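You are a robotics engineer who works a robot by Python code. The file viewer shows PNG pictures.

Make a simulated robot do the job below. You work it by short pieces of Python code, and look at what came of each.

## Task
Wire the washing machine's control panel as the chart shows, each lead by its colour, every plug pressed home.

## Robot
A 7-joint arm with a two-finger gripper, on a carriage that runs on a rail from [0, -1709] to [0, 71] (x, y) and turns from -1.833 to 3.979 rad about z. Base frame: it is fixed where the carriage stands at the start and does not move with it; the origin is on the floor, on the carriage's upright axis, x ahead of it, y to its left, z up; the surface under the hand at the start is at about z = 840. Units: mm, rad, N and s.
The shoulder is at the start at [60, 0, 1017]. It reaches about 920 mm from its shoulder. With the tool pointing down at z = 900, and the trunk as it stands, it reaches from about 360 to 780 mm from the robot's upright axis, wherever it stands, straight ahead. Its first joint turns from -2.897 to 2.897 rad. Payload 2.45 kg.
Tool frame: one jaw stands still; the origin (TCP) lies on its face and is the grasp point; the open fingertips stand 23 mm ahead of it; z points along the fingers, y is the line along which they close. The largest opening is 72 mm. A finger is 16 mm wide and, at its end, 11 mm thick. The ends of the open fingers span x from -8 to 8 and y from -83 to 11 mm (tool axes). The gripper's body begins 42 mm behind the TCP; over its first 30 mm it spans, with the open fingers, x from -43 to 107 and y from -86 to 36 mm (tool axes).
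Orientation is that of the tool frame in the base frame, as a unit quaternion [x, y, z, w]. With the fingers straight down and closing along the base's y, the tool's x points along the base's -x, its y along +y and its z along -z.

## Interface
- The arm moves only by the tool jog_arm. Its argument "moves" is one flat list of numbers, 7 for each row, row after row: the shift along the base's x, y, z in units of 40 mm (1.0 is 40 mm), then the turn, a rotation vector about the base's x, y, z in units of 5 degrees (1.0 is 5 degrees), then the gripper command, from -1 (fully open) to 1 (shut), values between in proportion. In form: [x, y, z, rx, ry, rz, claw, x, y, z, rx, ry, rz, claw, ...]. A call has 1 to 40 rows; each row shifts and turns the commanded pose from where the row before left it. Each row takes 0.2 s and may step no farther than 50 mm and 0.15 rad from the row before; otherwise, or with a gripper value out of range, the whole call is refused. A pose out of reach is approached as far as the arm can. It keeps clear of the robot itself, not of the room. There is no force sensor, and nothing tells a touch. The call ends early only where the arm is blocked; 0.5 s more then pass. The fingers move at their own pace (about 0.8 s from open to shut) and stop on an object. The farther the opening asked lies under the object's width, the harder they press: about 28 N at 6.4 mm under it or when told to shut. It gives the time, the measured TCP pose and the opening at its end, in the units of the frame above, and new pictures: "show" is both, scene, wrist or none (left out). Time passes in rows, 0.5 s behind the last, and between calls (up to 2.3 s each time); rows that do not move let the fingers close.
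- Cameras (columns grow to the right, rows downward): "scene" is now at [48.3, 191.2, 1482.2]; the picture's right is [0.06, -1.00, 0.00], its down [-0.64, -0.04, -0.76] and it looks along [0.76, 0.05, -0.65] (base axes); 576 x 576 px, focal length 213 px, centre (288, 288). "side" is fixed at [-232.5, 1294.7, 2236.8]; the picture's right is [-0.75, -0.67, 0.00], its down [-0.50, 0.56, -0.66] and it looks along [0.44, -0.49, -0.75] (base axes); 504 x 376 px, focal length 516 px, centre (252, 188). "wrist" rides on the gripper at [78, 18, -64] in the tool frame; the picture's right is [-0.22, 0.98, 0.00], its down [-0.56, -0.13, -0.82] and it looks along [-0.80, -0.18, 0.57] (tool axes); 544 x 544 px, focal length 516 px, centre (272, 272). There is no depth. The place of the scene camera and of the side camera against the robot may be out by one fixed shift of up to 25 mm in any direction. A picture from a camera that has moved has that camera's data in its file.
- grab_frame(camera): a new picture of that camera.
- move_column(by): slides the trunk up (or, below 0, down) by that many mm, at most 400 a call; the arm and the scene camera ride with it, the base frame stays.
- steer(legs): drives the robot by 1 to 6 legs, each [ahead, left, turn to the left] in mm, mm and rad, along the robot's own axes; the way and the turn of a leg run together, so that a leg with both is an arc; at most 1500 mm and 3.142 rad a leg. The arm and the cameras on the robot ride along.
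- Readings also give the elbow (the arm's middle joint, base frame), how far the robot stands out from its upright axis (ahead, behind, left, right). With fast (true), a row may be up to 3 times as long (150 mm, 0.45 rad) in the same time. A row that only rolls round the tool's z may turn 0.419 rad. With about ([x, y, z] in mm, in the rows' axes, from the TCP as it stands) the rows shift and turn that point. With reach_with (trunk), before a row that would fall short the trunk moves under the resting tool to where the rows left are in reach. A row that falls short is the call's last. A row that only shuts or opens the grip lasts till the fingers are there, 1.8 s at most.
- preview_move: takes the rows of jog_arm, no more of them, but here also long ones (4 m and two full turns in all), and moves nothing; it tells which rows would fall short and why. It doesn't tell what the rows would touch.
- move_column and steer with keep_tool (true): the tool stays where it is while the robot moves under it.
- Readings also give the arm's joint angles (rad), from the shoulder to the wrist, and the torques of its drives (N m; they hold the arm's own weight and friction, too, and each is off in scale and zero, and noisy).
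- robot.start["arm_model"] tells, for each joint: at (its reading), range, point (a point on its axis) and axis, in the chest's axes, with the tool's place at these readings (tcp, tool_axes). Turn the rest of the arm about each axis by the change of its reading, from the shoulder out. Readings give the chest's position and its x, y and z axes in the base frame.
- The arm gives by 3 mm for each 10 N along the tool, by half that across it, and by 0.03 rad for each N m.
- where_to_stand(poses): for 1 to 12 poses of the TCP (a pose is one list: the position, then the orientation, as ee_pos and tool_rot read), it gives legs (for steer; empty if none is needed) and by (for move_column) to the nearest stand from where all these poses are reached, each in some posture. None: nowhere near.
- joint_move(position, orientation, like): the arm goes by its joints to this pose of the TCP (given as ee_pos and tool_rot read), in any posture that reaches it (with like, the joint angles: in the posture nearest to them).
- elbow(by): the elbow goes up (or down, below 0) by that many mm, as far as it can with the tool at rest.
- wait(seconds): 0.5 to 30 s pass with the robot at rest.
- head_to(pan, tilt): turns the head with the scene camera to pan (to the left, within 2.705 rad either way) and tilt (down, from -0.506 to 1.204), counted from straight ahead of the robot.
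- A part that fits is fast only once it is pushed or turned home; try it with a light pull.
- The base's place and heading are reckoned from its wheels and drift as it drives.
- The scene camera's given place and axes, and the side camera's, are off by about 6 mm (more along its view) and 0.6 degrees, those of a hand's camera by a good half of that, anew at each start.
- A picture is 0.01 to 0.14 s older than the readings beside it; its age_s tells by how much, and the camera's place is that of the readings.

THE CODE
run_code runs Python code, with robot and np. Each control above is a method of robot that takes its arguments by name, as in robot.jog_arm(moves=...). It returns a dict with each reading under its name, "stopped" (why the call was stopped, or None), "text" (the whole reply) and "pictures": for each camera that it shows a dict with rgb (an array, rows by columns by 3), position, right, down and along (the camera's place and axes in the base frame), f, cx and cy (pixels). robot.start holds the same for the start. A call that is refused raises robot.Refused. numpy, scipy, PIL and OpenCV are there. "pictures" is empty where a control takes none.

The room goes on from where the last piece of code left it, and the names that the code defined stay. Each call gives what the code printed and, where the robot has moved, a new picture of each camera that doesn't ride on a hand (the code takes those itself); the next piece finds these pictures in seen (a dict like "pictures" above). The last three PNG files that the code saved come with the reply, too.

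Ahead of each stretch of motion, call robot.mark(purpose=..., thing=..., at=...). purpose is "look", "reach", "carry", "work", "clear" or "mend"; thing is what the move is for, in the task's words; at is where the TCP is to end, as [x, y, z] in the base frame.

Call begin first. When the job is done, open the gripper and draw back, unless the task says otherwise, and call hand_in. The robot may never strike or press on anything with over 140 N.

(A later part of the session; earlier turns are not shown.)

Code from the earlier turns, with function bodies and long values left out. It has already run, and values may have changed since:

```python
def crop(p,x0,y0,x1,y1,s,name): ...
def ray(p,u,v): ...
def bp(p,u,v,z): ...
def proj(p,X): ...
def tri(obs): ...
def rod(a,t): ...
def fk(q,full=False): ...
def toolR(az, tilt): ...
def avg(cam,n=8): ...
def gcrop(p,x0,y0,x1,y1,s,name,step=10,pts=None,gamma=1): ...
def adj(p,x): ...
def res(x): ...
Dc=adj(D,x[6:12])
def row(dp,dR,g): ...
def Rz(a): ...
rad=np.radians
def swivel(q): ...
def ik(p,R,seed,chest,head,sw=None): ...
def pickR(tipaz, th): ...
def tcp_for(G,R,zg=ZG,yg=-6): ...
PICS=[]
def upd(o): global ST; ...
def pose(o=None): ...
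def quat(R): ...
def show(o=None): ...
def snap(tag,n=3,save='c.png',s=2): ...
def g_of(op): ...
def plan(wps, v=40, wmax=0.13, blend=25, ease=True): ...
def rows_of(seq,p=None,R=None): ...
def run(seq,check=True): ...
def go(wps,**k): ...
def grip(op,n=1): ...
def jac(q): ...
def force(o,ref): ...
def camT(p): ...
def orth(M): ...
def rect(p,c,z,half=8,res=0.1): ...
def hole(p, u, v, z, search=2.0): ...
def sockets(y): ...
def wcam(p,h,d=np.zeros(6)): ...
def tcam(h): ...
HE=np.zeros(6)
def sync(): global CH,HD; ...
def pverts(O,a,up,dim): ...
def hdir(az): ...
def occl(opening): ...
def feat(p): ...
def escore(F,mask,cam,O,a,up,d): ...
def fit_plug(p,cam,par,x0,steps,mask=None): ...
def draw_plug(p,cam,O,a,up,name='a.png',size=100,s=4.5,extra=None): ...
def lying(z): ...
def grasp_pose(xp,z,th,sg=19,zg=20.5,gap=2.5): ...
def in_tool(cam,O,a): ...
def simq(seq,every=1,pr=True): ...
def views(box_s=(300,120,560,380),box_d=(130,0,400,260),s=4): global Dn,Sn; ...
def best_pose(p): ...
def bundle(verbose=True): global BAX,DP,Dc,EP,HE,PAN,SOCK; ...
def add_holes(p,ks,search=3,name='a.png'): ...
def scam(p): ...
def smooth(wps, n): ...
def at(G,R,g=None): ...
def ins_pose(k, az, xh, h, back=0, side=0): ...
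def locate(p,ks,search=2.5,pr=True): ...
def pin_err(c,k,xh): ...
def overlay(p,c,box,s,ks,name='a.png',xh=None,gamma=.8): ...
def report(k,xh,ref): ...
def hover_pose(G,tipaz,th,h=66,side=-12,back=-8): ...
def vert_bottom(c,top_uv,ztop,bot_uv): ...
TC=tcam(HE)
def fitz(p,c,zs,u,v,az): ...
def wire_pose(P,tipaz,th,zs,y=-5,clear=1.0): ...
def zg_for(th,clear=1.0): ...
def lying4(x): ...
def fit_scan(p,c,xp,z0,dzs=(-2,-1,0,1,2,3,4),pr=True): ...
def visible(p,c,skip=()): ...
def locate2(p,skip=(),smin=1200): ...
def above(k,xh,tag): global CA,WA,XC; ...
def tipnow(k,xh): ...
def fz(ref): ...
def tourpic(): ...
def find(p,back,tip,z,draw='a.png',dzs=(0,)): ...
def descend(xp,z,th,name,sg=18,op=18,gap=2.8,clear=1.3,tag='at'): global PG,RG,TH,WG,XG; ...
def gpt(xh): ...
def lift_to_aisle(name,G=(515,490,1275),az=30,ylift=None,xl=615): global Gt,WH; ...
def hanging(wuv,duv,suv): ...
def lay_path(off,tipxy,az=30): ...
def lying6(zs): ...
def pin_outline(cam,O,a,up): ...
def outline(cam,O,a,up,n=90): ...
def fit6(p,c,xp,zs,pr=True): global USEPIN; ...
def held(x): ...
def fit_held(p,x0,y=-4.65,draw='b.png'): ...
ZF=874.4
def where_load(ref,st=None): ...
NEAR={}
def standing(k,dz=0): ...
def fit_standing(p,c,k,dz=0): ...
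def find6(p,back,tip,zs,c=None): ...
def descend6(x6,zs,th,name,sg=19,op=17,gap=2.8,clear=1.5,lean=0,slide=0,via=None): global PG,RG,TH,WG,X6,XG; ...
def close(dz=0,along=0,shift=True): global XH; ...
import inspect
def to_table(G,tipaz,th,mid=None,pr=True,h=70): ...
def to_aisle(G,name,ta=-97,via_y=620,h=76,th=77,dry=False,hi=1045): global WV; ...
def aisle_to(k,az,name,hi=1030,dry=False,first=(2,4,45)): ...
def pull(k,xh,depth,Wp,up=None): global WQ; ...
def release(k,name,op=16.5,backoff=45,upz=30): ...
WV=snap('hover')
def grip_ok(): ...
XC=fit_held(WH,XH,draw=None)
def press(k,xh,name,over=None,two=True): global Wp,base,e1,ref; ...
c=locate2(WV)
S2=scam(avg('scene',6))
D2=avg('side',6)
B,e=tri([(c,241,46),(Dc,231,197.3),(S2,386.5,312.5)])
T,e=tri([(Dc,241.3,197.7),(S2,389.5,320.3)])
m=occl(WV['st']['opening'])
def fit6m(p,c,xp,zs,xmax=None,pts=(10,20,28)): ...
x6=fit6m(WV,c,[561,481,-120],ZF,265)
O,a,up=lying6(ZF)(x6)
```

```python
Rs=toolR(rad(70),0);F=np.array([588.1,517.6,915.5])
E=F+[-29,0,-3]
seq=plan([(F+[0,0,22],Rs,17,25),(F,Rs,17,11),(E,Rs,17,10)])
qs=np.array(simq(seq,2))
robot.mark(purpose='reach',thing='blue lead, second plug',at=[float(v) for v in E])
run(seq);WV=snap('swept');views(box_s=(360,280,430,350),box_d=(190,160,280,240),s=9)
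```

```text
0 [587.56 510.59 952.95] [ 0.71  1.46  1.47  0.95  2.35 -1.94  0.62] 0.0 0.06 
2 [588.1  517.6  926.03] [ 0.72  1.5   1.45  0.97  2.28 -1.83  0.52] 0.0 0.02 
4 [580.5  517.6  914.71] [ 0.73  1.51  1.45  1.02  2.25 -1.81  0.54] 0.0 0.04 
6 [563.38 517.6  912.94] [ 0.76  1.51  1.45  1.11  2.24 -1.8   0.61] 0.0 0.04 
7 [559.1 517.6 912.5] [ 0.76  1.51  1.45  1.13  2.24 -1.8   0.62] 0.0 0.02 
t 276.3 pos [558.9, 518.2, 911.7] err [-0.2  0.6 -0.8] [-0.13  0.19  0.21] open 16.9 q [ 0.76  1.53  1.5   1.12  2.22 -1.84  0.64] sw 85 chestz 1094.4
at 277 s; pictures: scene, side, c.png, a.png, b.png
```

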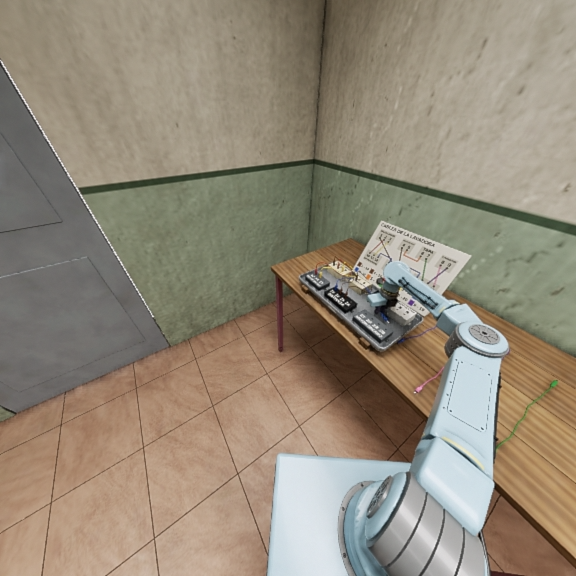

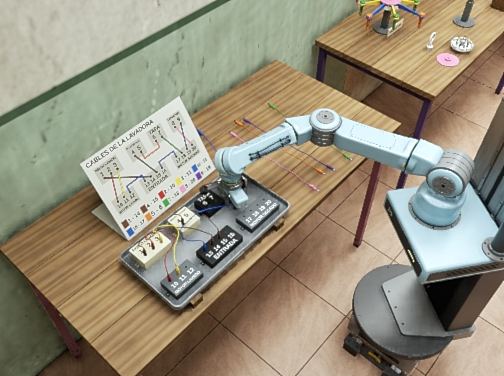

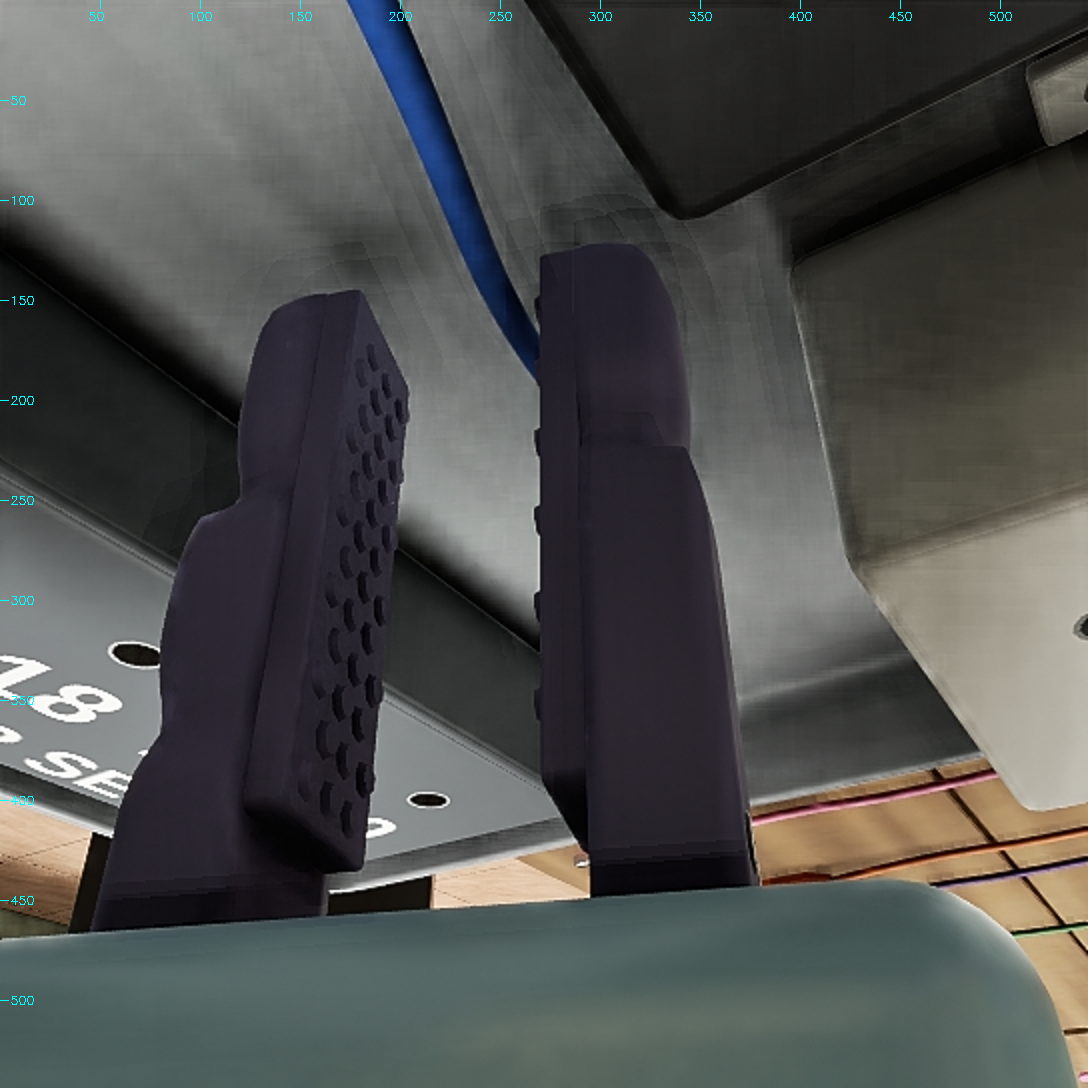

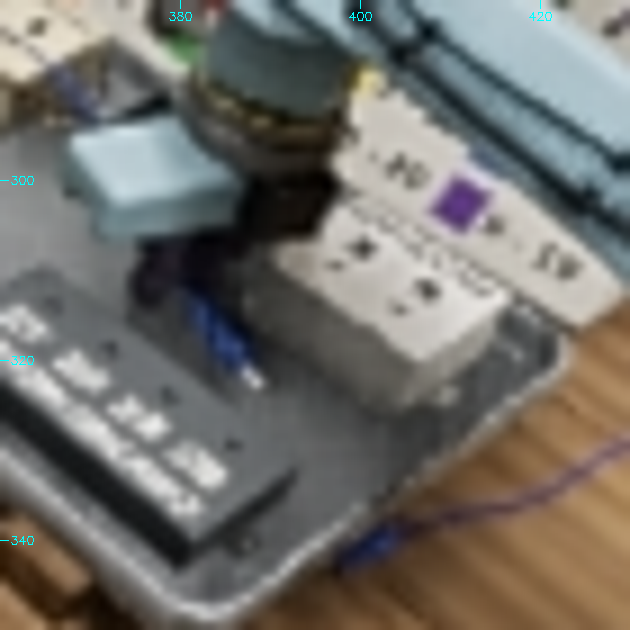

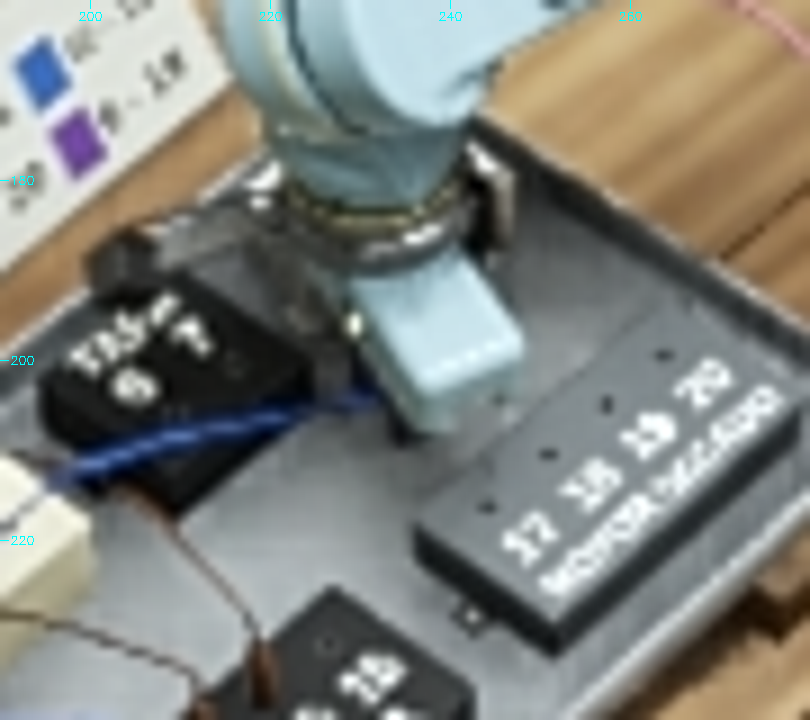

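```python
c=locate2(WV);S2=scam(avg('scene',8))
gcrop(S2,370,300,400,330,24,'a.png',step=5)
T=bp(S2,388.6,322.3,877.5);print('tip',T)
for z in (884,888,892,896): B=bp(S2,381.7,313.2,z);print(B,np.linalg.norm(T-B),np.degrees(np.arctan2(*(T-B)[1::-1])))
# wire rays in tool frame
for uv in ((190,0),(215,60),(240,122),(255,158),(268,180)):
    o,d=ray(TC,*uv);print(uv,[np.round(o+d*(y-o[1])/d[1],1) for y in(-1.8,-3,-5)])
print(c['bt'])
# reference: earlier tip fit vs scene
print(proj(S2,np.array([565.2,477.9,880.4])+8*a),proj(S2,np.array([577.06,505.58,896.11])))
```

```text
hole 20 [-0.53  0.21] 3642 
tip [547.77 473.68 877.5 ]
[559.74 519.57 884.  ] 47.870354287382 -104.6210040804107
[555.63 517.77 888.  ] 45.99942238511208 -100.1094048055271
[551.52 515.97 892.  ] 44.862109784030984 -95.06805052804947
[547.41 514.16 896.  ] 44.51468210749063 -89.49008989702176
(190, 0) [array([42.3, -1.8,  6.9]), array([40.2, -3. , 11.5]), array([36.6, -5. , 19.1])]
(215, 60) [array([32.4, -1.8,  9. ]), array([29.6, -3. , 13.7]), array([24.9, -5. , 21.5])]
(240, 122) [array([19.2, -1.8, 11.2]), array([15.5, -3. , 16.1]), array([ 9.2, -5. , 24.2])]
(255, 158) [array([ 9.1, -1.8, 13.3]), array([ 4.6, -3. , 18.3]), array([-2.8, -5. , 26.7])]
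(268, 180) [array([-1.6, -1.8, 18.1]), array([-6.8, -3. , 23.4]), array([-15.5,  -5. ,  32.3])]
[558.73 518.06 911.62]
[391.24 321.3 ] [387.94 311.61]
at 277 s; pictures: a.png
```

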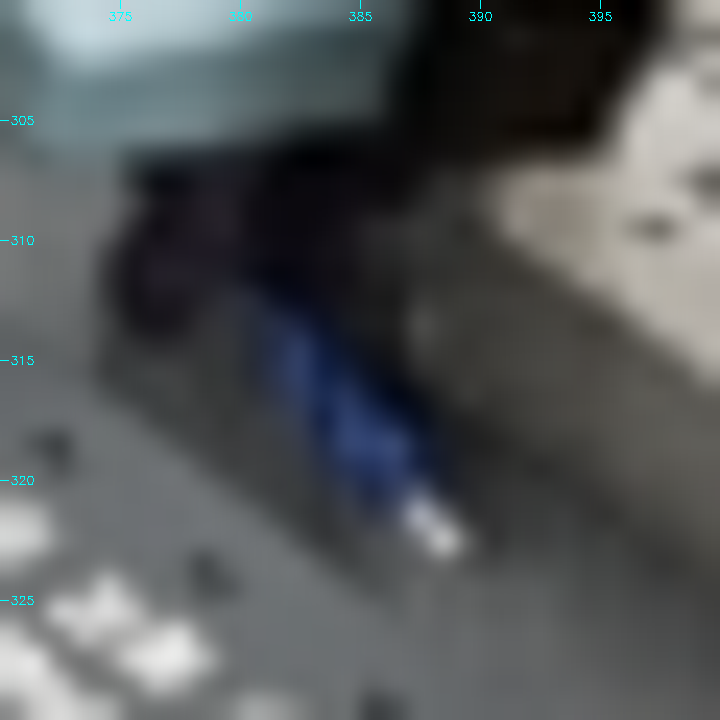

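```python
PG=np.array([559.5,494.5,906.3]);RG=toolR(rad(86),0)
seq=plan([([560.5,513,910],toolR(rad(84),0),17,8),([560.3,504,908],toolR(rad(88),0),17,7),(PG,RG,17,7)])
robot.mark(purpose='reach',thing='blue lead, second plug',at=[float(v) for v in PG])
run(seq);WG=snap('at');views(box_s=(360,280,430,350),box_d=(190,160,280,240),s=9)
```

```text
t 278.2 pos [558.4, 495.1, 905.3] err [-1.1  0.6 -1. ] [-0.16  0.01  0.19] open 16.9 q [ 0.83  1.58  1.55  1.21  2.17 -1.88  0.4 ] sw 89 chestz 1097.5
at 278 s; pictures: scene, side, c.png, a.png, b.png
```

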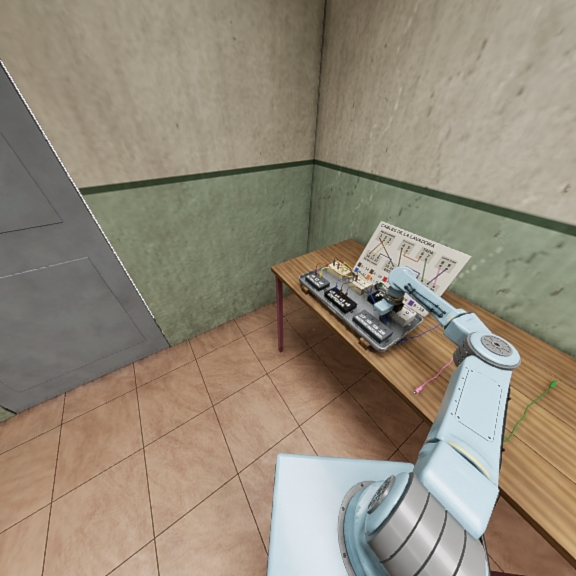

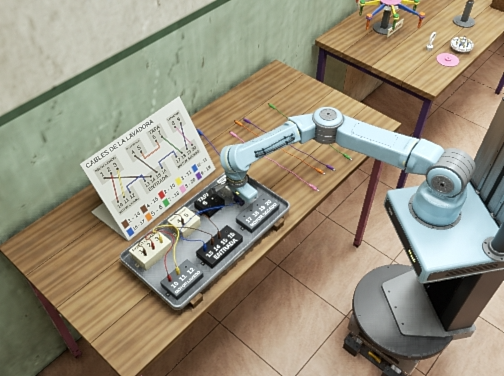

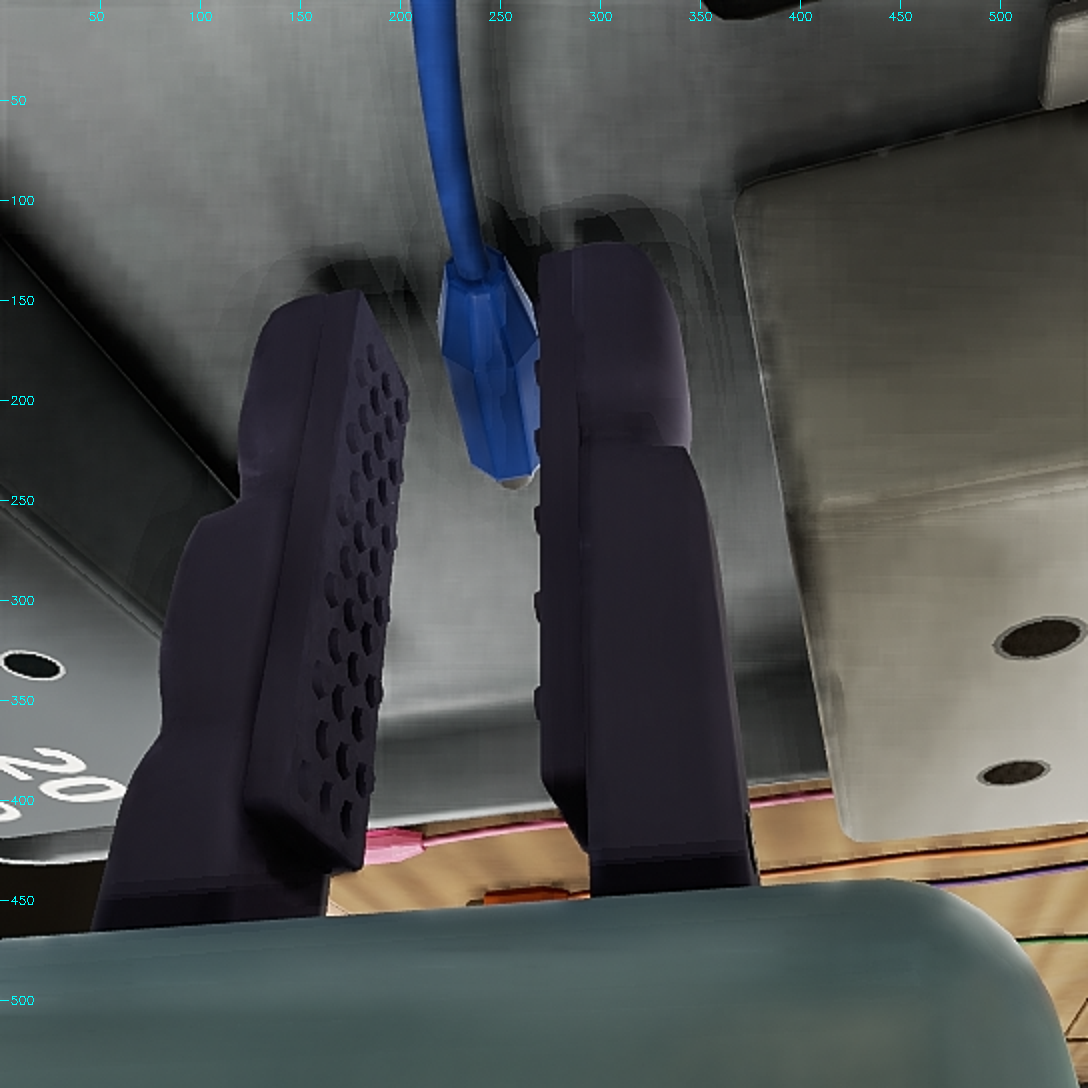

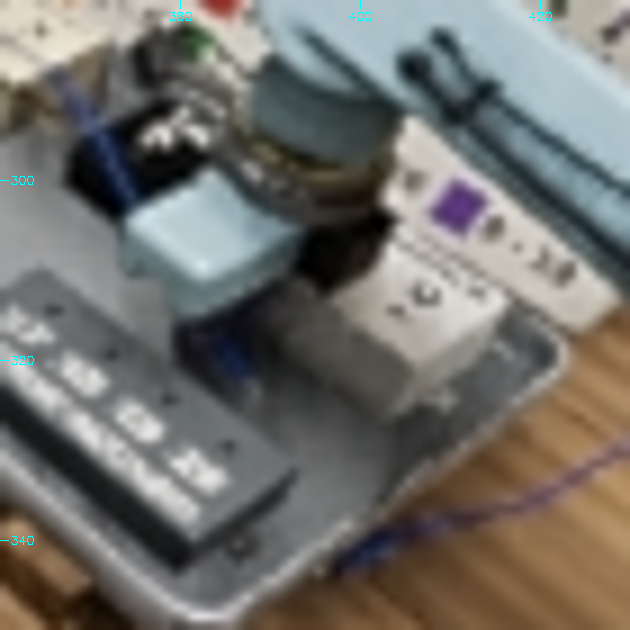

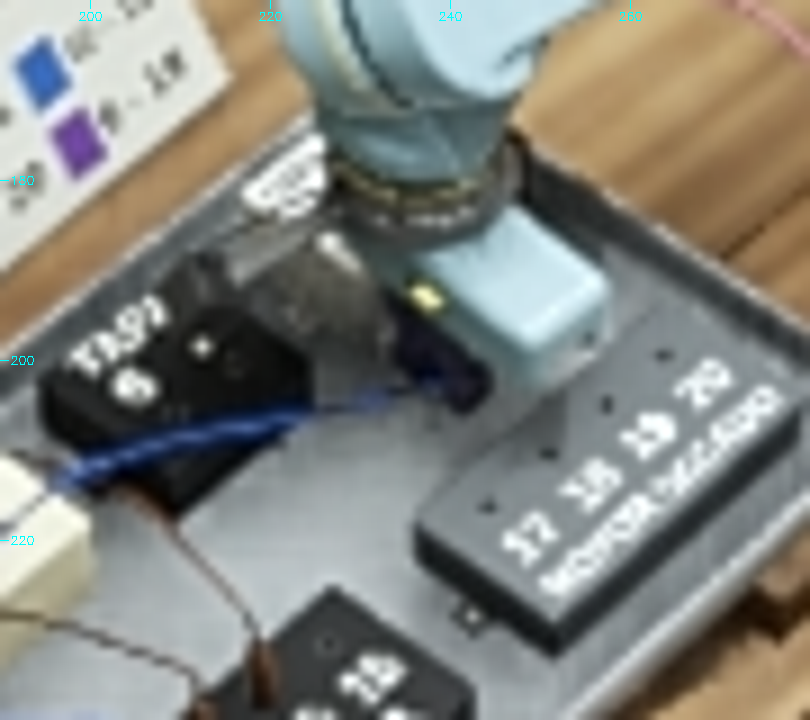

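```python
c=locate2(WG)
X6=fit6(WG,c,[549,476,-103],ZF)
O,a,up=lying6(ZF)(X6);Ot,at_=in_tool(c,O,a);XG=(Ot,at_);TH=np.degrees(np.arctan2(-at_[0],at_[2]));print('plug',X6,'in tool',Ot,at_,'th',round(TH,1));grip_ok()
draw_plug(WG,c,O,a,up,'a.png',size=80,s=5);
```

```text
hole 9 [-0.22 -0.51] 3037 
   5.72 [ 547.53  472.71 -103.07   11.92   -0.95]
   5.51 [ 547.59  473.12 -103.38   13.01   -1.1 ]
   3.67 [ 547.68  475.74 -105.41    8.21  -25.76]
plug [ 547.53  472.71 -103.07   11.92   -0.95] in tool [-22.98 -10.07  26.17] [-0.97 -0.16  0.21] th 77.8
ymid -7.4 zg 21.2 sg 23.8
at 278 s; pictures: a.png
```

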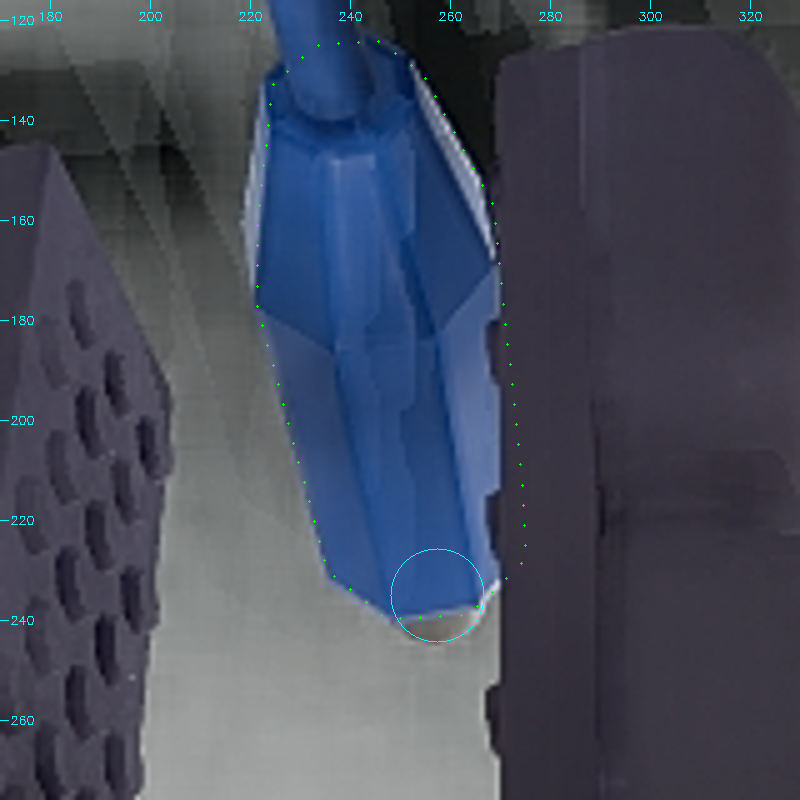

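```python
x6=np.array([547.6,473.3,-103.2,13,0]);O,a,up=lying6(ZF)(x6);G=O-19*a
RG=pickR(rad(x6[2]),rad(82.5));PG=G-RG@np.array([0,-4.6-1.0,19.8])+[.8,-.4,.8];print(PG)
go([(PG,RG,17,6)],ease=False)
WG=snap('at',save=None);c=wcam(WG,HE);X6=fit6(WG,c,x6,ZF)
O,a,up=lying6(ZF)(X6);Ot,at_=in_tool(c,O,a);XG=(Ot,at_);TH=np.degrees(np.arctan2(-at_[0],at_[2]));print('plug',X6,'in tool',Ot,at_,'th',round(TH,1))
draw_plug(WG,c,O,a,up,'b.png',size=80,s=5)
if grip_ok() and TH<73.5: close(shift=False)
```

```text
[558.67 492.16 903.98]
t 279.1 pos [557.7, 492.0, 903.5] err [-0.97 -0.16 -0.48] [-0.17 -0.02  0.18] open 16.9 q [ 0.76  1.53  1.46  1.11  2.3  -1.99  0.58] sw 83 chestz 1094.9 
   5.94 [ 547.4   473.61 -103.23   11.68   -5.25]
   5.94 [ 547.48  473.55 -103.03   11.63   -5.83]
   5.94 [ 547.45  473.46 -103.     11.45   -5.59]
plug [ 547.4   473.61 -103.23   11.68   -5.25] in tool [-17.3   -5.97  26.18] [-0.94 -0.    0.33] th 70.6
ymid -5.9 zg 20.1 sg 18.3
t 279.8 pos [557.8, 493.2, 902.2] err [-0.87  1.04 -1.78] [-0.17 -0.02  0.18] open 8.9 q [ 0.76  1.53  1.46  1.11  2.3  -1.98  0.58] sw 83 chestz 1095.0 
held [-19.25  -4.65  26.79  73.67   5.42] [4.26, 4.22, 4.21, 4.17, 4.09, 4.06, 4.0]
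zg 21.14 expected [-17.3   -5.97  26.18] 70.63910453681258
at 280 s; pictures: scene, side, b.png, a.png
```

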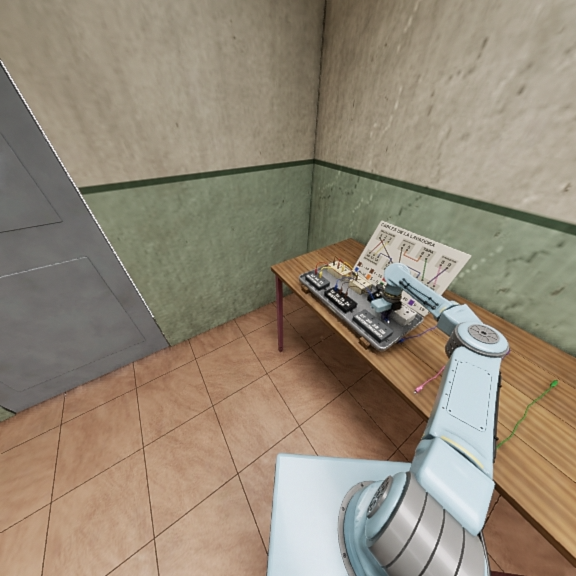

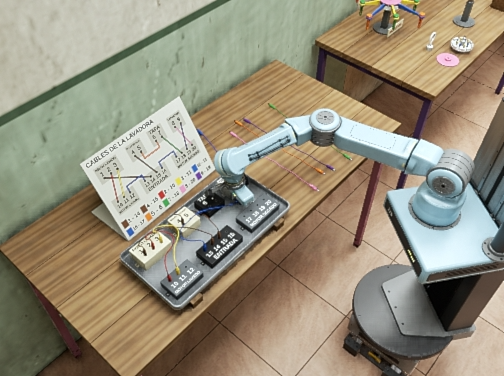

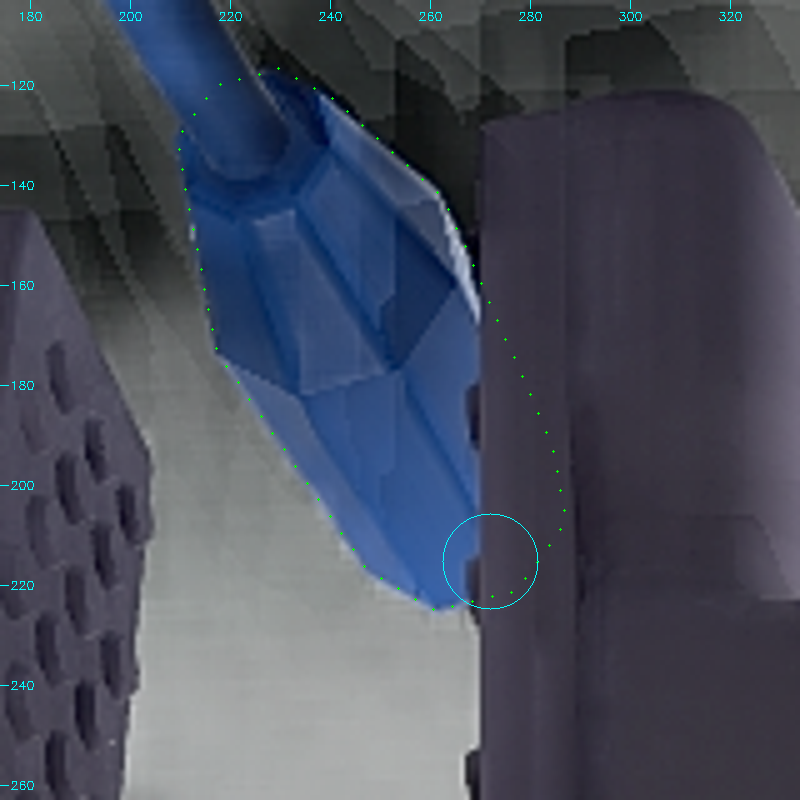

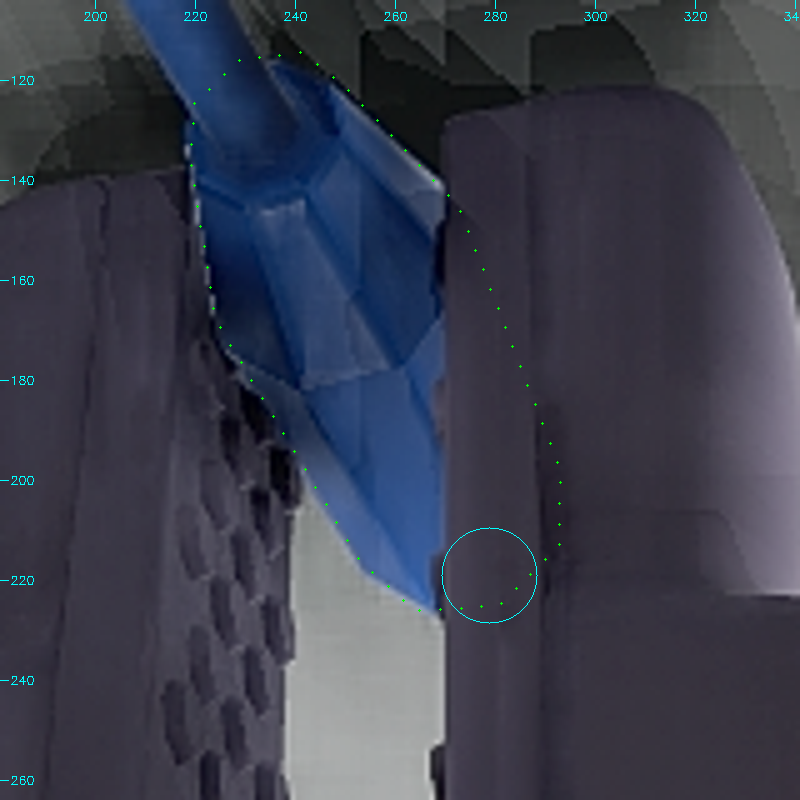

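```python
XH=np.array([-17.6,-4.65,26.1,71.0,-3])
aisle_to(12,26,'blue plug to socket 12',hi=1045,first=(-4,2,45))
```

```text
19 j5 max 2.38 j7 max 2.09 j6 max -1.39
t 284.1 pos [469.9, 788.5, 943.4] err [-1.13  1.57 -1.54] [-0.01 -0.04  0.11] open 8.9 q [ 0.26  1.6   1.31  1.09  0.79 -1.46  2.14] sw 78 chestz 1097.9 
held [-17.46  -4.65  25.76  71.92  -8.07] [4.0, 3.9, 3.89, 3.88, 3.66, 3.66, 3.48]
pin err (array([-1.44,  1.93,  6.3 ]), array([-0.77, -0.44])) with earlier fit [-1.05  2.12  6.05]
at 284 s; pictures: scene, side, c.png, a.png, b.png
```

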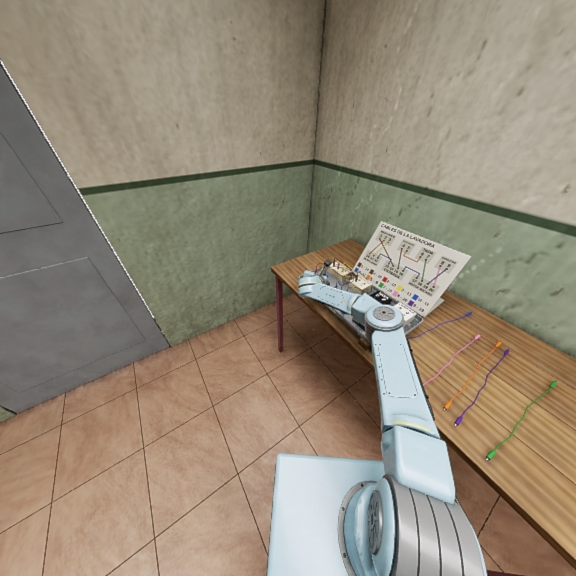

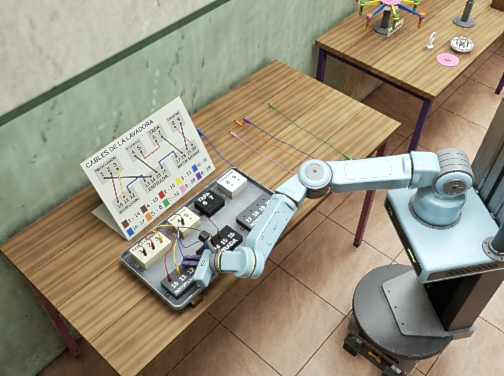

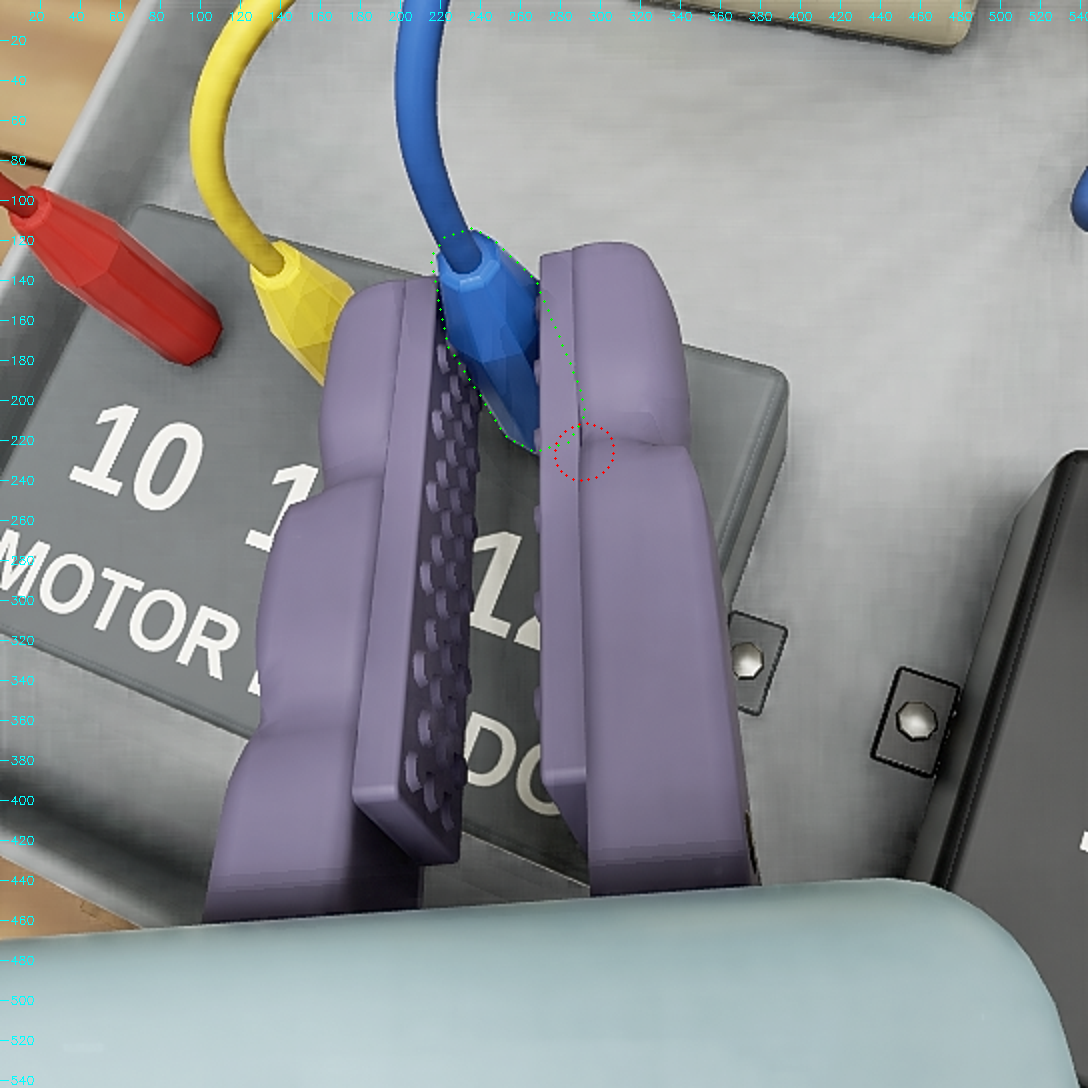

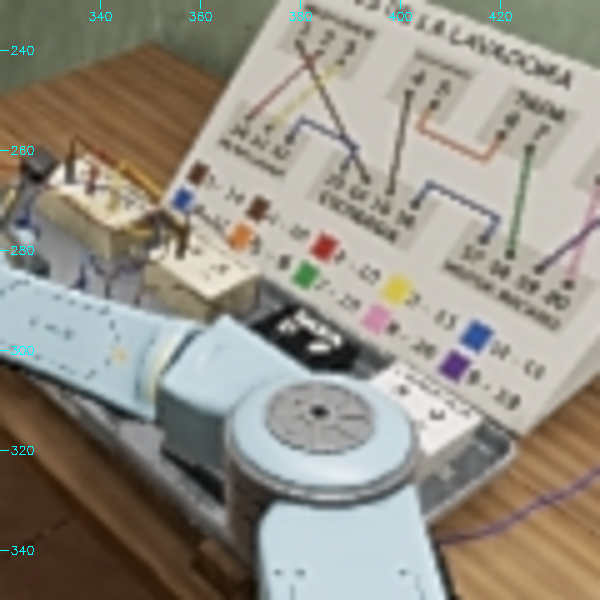

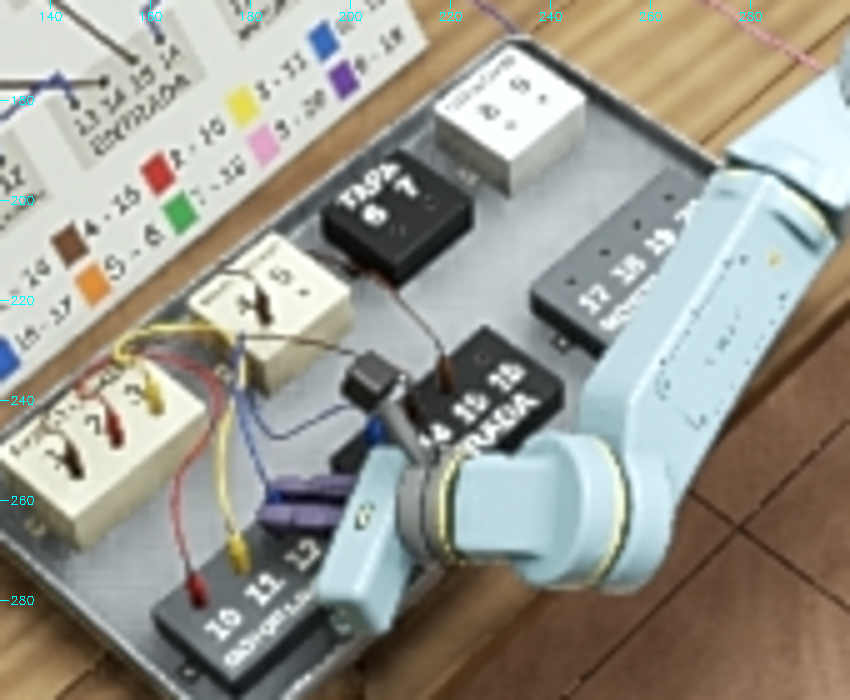

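```python
W0=[p for p in PICS if p['tag']=='after11'][-1];c0=locate2(W0)
s0=fit_standing(W0,c0,10,0);s1=fit_standing(WA,CA,10,0);print(s0,s1,fit_standing(W0,c0,11,0))
for yy in(-4.65,-4.4,-4.2): x=fit_held(WA,XC,y=yy,draw=None);print(pin_err(CA,12,x))
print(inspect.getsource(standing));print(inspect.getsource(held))
```

```text
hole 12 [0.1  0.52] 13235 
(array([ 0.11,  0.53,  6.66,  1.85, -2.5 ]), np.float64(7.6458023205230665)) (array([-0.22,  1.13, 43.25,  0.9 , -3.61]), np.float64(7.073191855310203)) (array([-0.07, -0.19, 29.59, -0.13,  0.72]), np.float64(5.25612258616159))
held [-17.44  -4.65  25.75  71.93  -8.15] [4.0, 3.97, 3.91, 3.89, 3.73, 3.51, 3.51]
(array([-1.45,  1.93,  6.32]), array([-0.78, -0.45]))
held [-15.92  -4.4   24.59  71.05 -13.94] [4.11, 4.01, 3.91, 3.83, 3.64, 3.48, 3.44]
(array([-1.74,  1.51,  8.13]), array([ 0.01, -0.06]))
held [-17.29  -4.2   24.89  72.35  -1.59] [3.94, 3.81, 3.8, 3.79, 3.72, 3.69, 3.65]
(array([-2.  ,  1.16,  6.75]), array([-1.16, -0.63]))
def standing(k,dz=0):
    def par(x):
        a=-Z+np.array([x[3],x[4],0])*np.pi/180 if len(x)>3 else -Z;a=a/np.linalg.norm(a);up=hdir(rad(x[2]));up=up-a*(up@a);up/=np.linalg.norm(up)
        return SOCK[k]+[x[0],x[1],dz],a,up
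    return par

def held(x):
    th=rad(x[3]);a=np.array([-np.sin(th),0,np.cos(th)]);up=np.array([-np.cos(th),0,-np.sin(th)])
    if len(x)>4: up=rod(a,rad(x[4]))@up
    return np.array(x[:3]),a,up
at 284 s; pictures: none, as the robot has not moved
```

```python
CA=wcam(WA,HE,np.array([.33,-.6,0,0,0,0]));XH=np.array([-17.4,-4.5,25.8,71.7,-8]);print(pin_err(CA,12,XH))
ok=press(12,XH,'blue',two=True)
```

```text
(array([-0.96,  1.24,  6.34]), array([-0.58, -0.35]))
t 285.0 pos [470.9, 785.3, 934.2] err [-1.1  -0.39  2.6 ] [ 0.17 -0.25 -0.09] open 9.2 q [ 0.26  1.61  1.3   1.08  0.77 -1.45  2.15] sw 77 chestz 1098.0 
   tip [-0.2  -1.83 -3.35] Fz -6.2
t 286.1 pos [471.2, 787.2, 927.0] err [-0.8   1.51  8.4 ] [ 0.72 -0.95  0.2 ] open 9.2 q [ 0.26  1.62  1.29  1.07  0.74 -1.45  2.17] sw 77 chestz 1098.0 
   tip [  0.46   0.47 -10.25] Fz -20.6
   by camera [-0.34  0.49 -9.36]
t 286.8 pos [470.7, 786.7, 927.5] err [-1.3   1.01 -4.38] [-0.16  0.19  0.05] open 9.2 q [ 0.26  1.62  1.29  1.08  0.78 -1.45  2.15] sw 77 chestz 1098.0 
   up 4.9 pull Fz 6.4 tip [ -0.76  -0.22 -10.01] moved -0.65 by reading 0.5
HOLDS
at 287 s; pictures: scene, side, b.png
```

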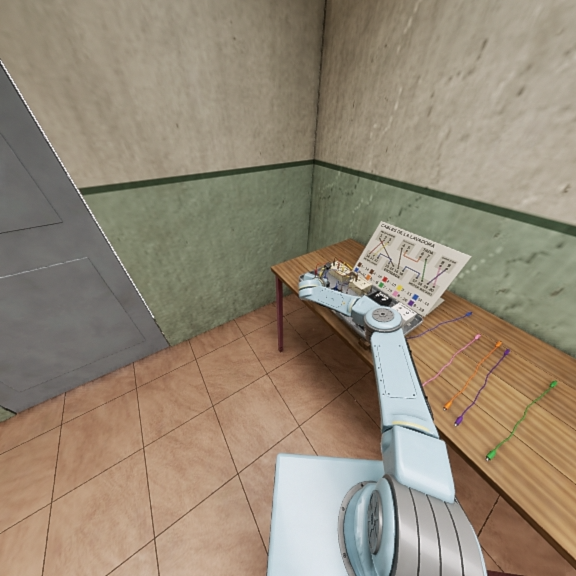

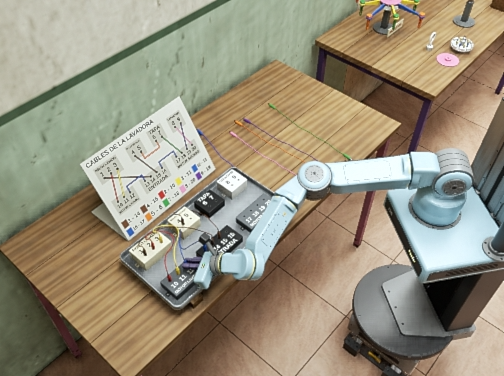

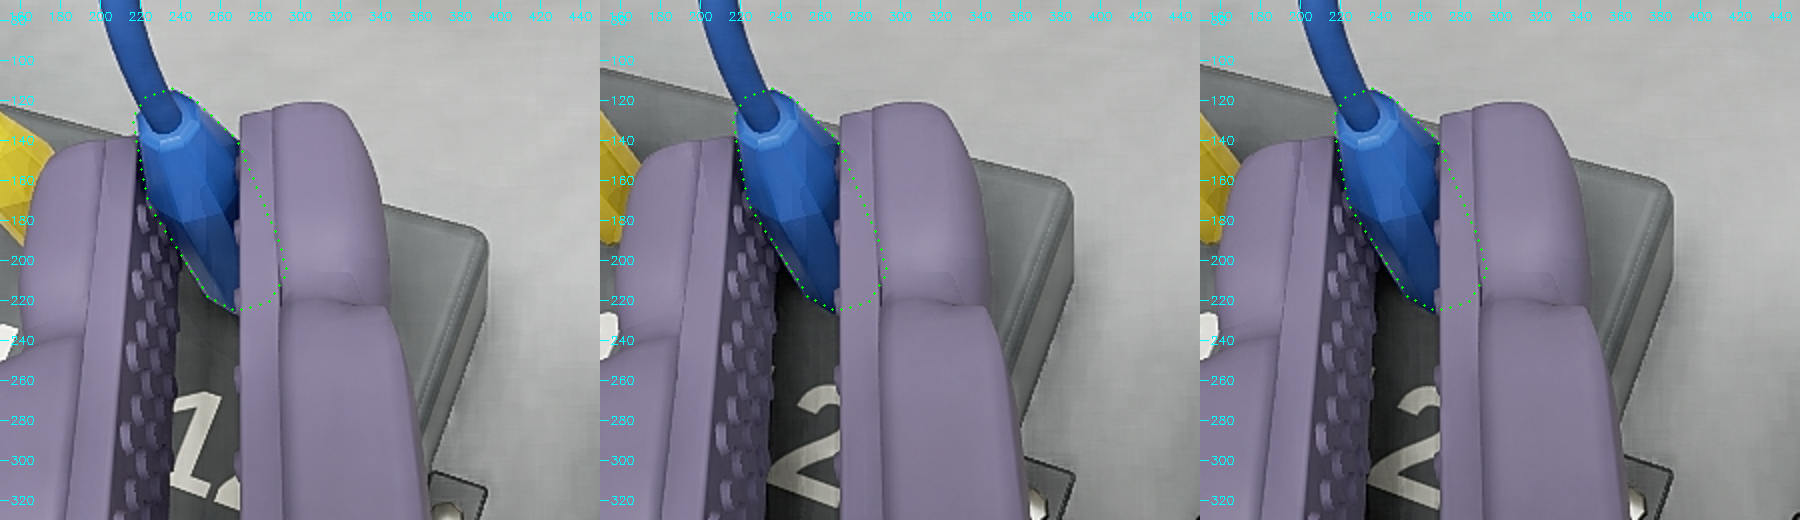

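```python
release(12,'blue')
W=snap('rel12',save='a.png');c=locate2(W)
for k in (10,11,12): print(k,fit_standing(W,c,k,0))
seq,ph=to_table(NEAR['orange'][0],181,65,pr=False)
qs=np.array(simq(seq,pr=False));assert qs[:,4].max()<2.86
robot.mark(purpose='reach',thing='orange lead',at=[float(v) for v in ph])
run(seq);WV=snap('hover')
```

```text
t 288.3 pos [432.5, 764.3, 958.3] err [-0.37  1.03 -1.08] [ 0.08 -0.02  0.17] open 15.9 q [ 0.32  1.58  1.34  1.32  0.87 -1.67  2.26] sw 79 chestz 1098.4 
10 (array([ 0.71,  0.95, 11.18,  1.38, -3.01]), np.float64(7.355440679870273))
11 (array([ 0.61, -0.21, 31.77, -0.39,  0.5 ]), np.float64(5.459178951239617))
12 (array([ 0.85,  0.36, 34.82, -1.01, -1.19]), np.float64(5.94265074388686))
18 j5 max 2.71 j6 max -1.71 j7 1.64 2.36
t 292.4 pos [498.0, 154.3, 898.3] err [-2.    0.09 -2.33] [ 0.06  0.29 -0.19] open 20.2 q [ 1.59  1.58  1.49  1.7   2.67 -2.14  1.78] sw 87 chestz 1094.5
at 292 s; pictures: scene, side, a.png, c.png
```

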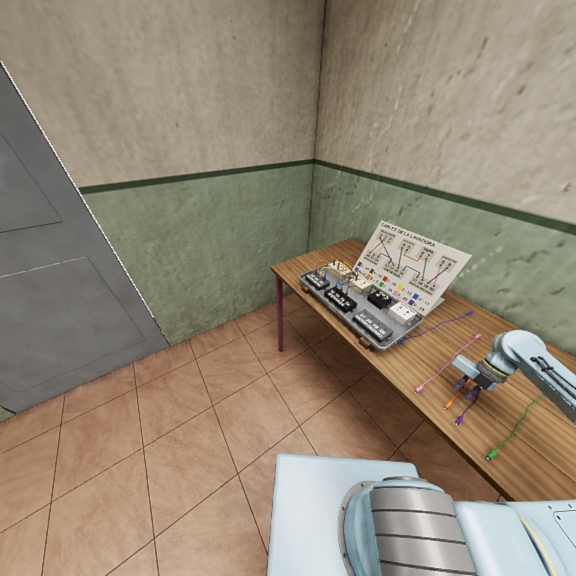

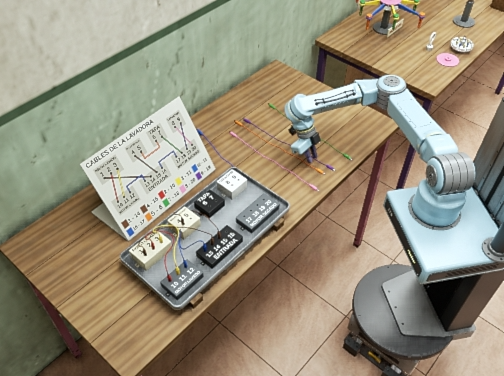

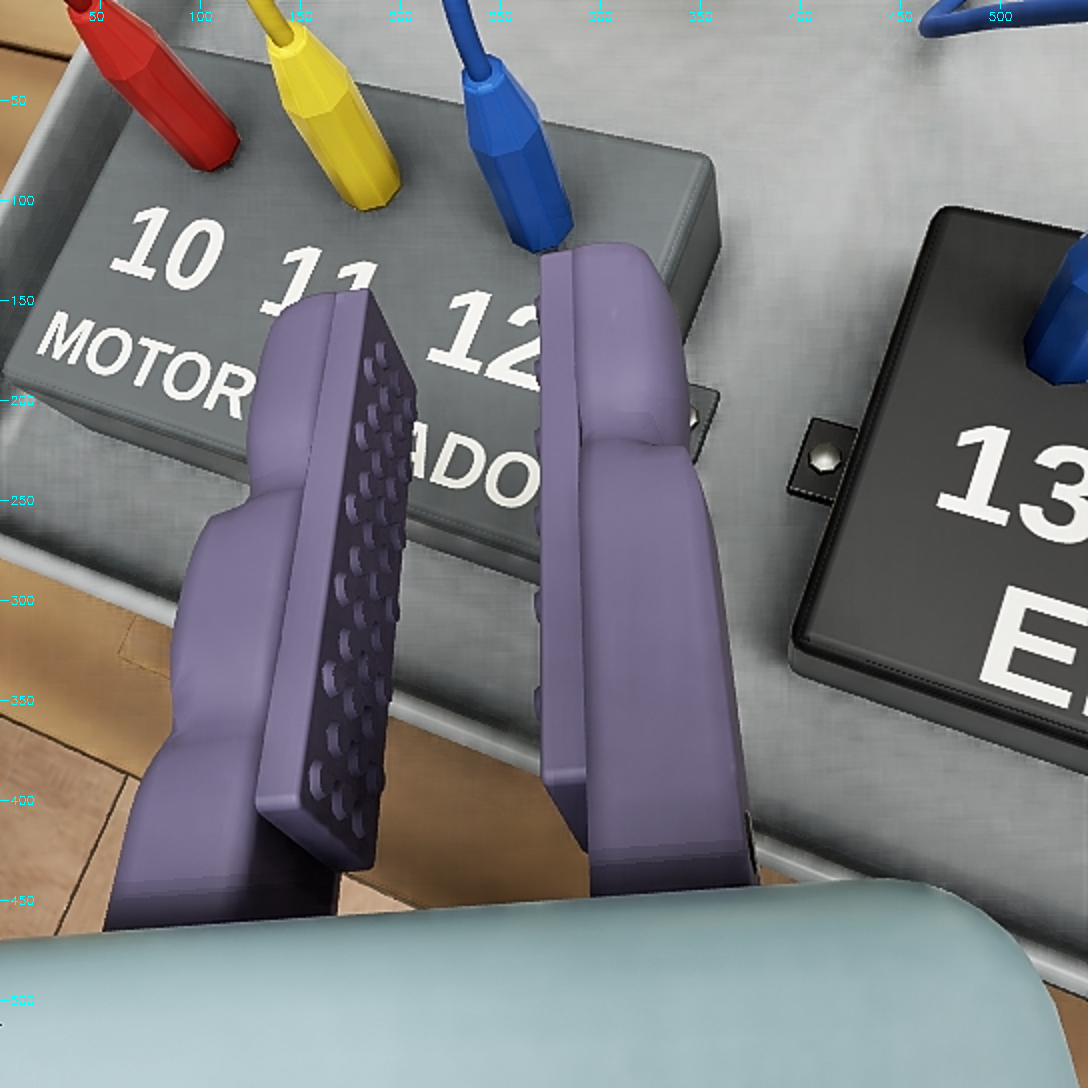

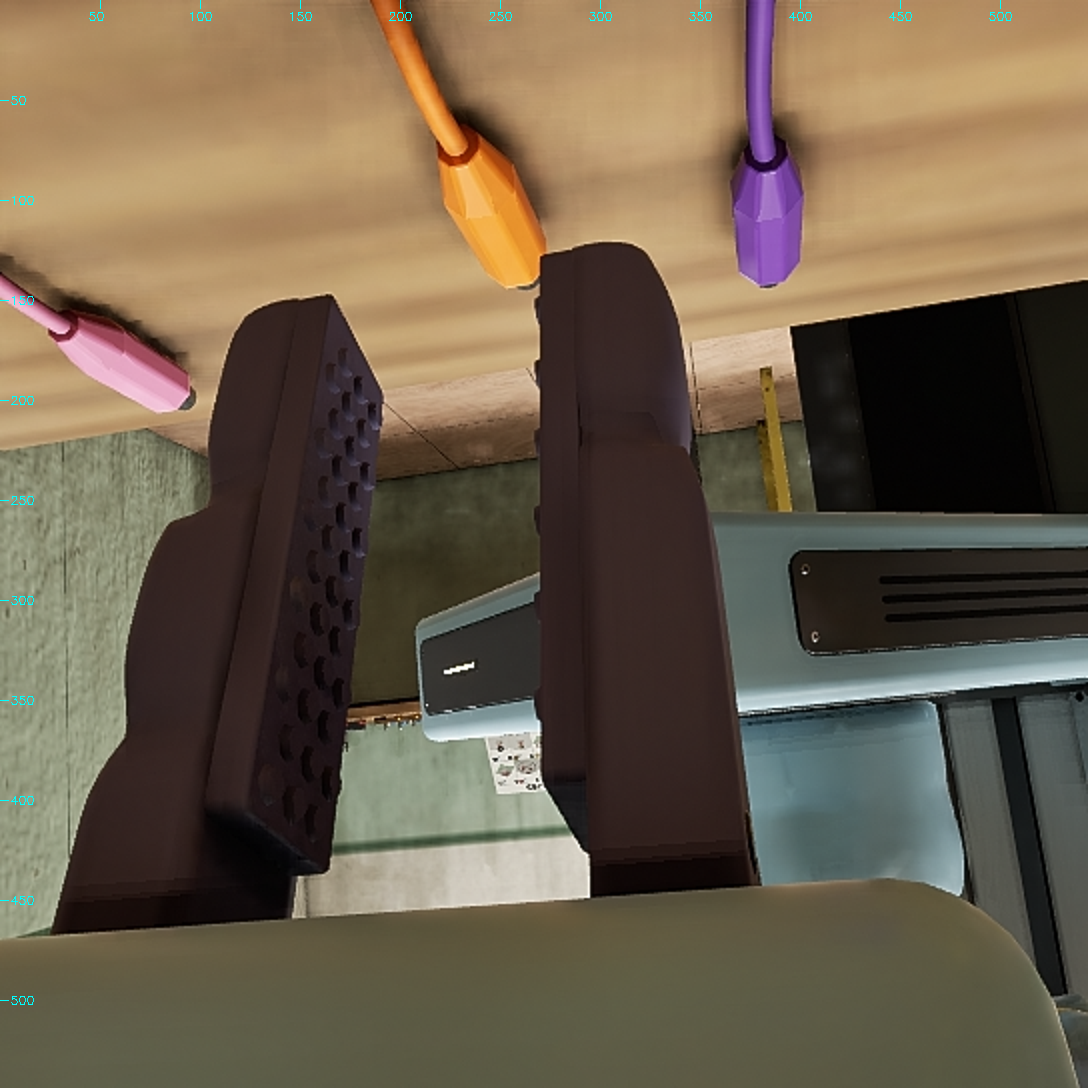

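```python
XPINK=find(WV,(31,161),(92,199),845.0,draw=None);XPURP=find(WV,(382,77),(384,138),845.0,draw=None)
xp=find(WV,(229,73),(263,138),845.0,dzs=(-1,0,1),draw='c.png')
xp=find(WV,(229,73),(263,138),845.0,draw=None)
descend(xp,845.0,65,'orange lead',sg=19,op=17)
if grip_ok(): close()
```

```text
len 43.0 plug [401.35 245.65 181.24] 845.0 4.11
len 42.3 plug [ 419.49  125.32 -177.79] 845.0 5.23
844.0 [ 434.1   166.37 -179.04] 4.09
845.0 [ 435.88  165.99 -179.05] 4.09
846.0 [ 437.98  165.69 -179.47] 4.22
len 41.7 plug [ 437.98  165.69 -179.47] 846.0 4.22
len 41.7 plug [ 435.88  165.99 -179.05] 845.0 4.09
t 293.6 pos [464.7, 160.1, 865.5] err [ 0.13  0.94 -0.03] [ 0.08  0.29 -0.03] open 17.3 q [ 1.62  1.67  1.46  1.82  2.55 -2.08  1.82] sw 90 chestz 1105.0 
plug [ 436.58  165.05 -177.96] 846.0 4.33 in tool [-16.54  -5.24  29.63] [-0.9   0.02  0.43] zg 21.81
ymid -5.6 zg 21.8 sg 18.3
t 294.6 pos [463.8, 161.5, 865.0] err [-0.76  1.66 -0.53] [ 0.08  0.29 -0.03] open 8.9 q [ 1.62  1.67  1.46  1.82  2.55 -2.07  1.82] sw 89 chestz 1105.0 
held [-15.57  -4.65  28.3   64.87   0.1 ] [3.45, 3.45, 3.32, 3.3, 3.17, 3.12, 2.92]
zg 20.99 expected [-16.54  -5.24  29.63] 65
at 295 s; pictures: scene, side, c.png, b.png, a.png
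```

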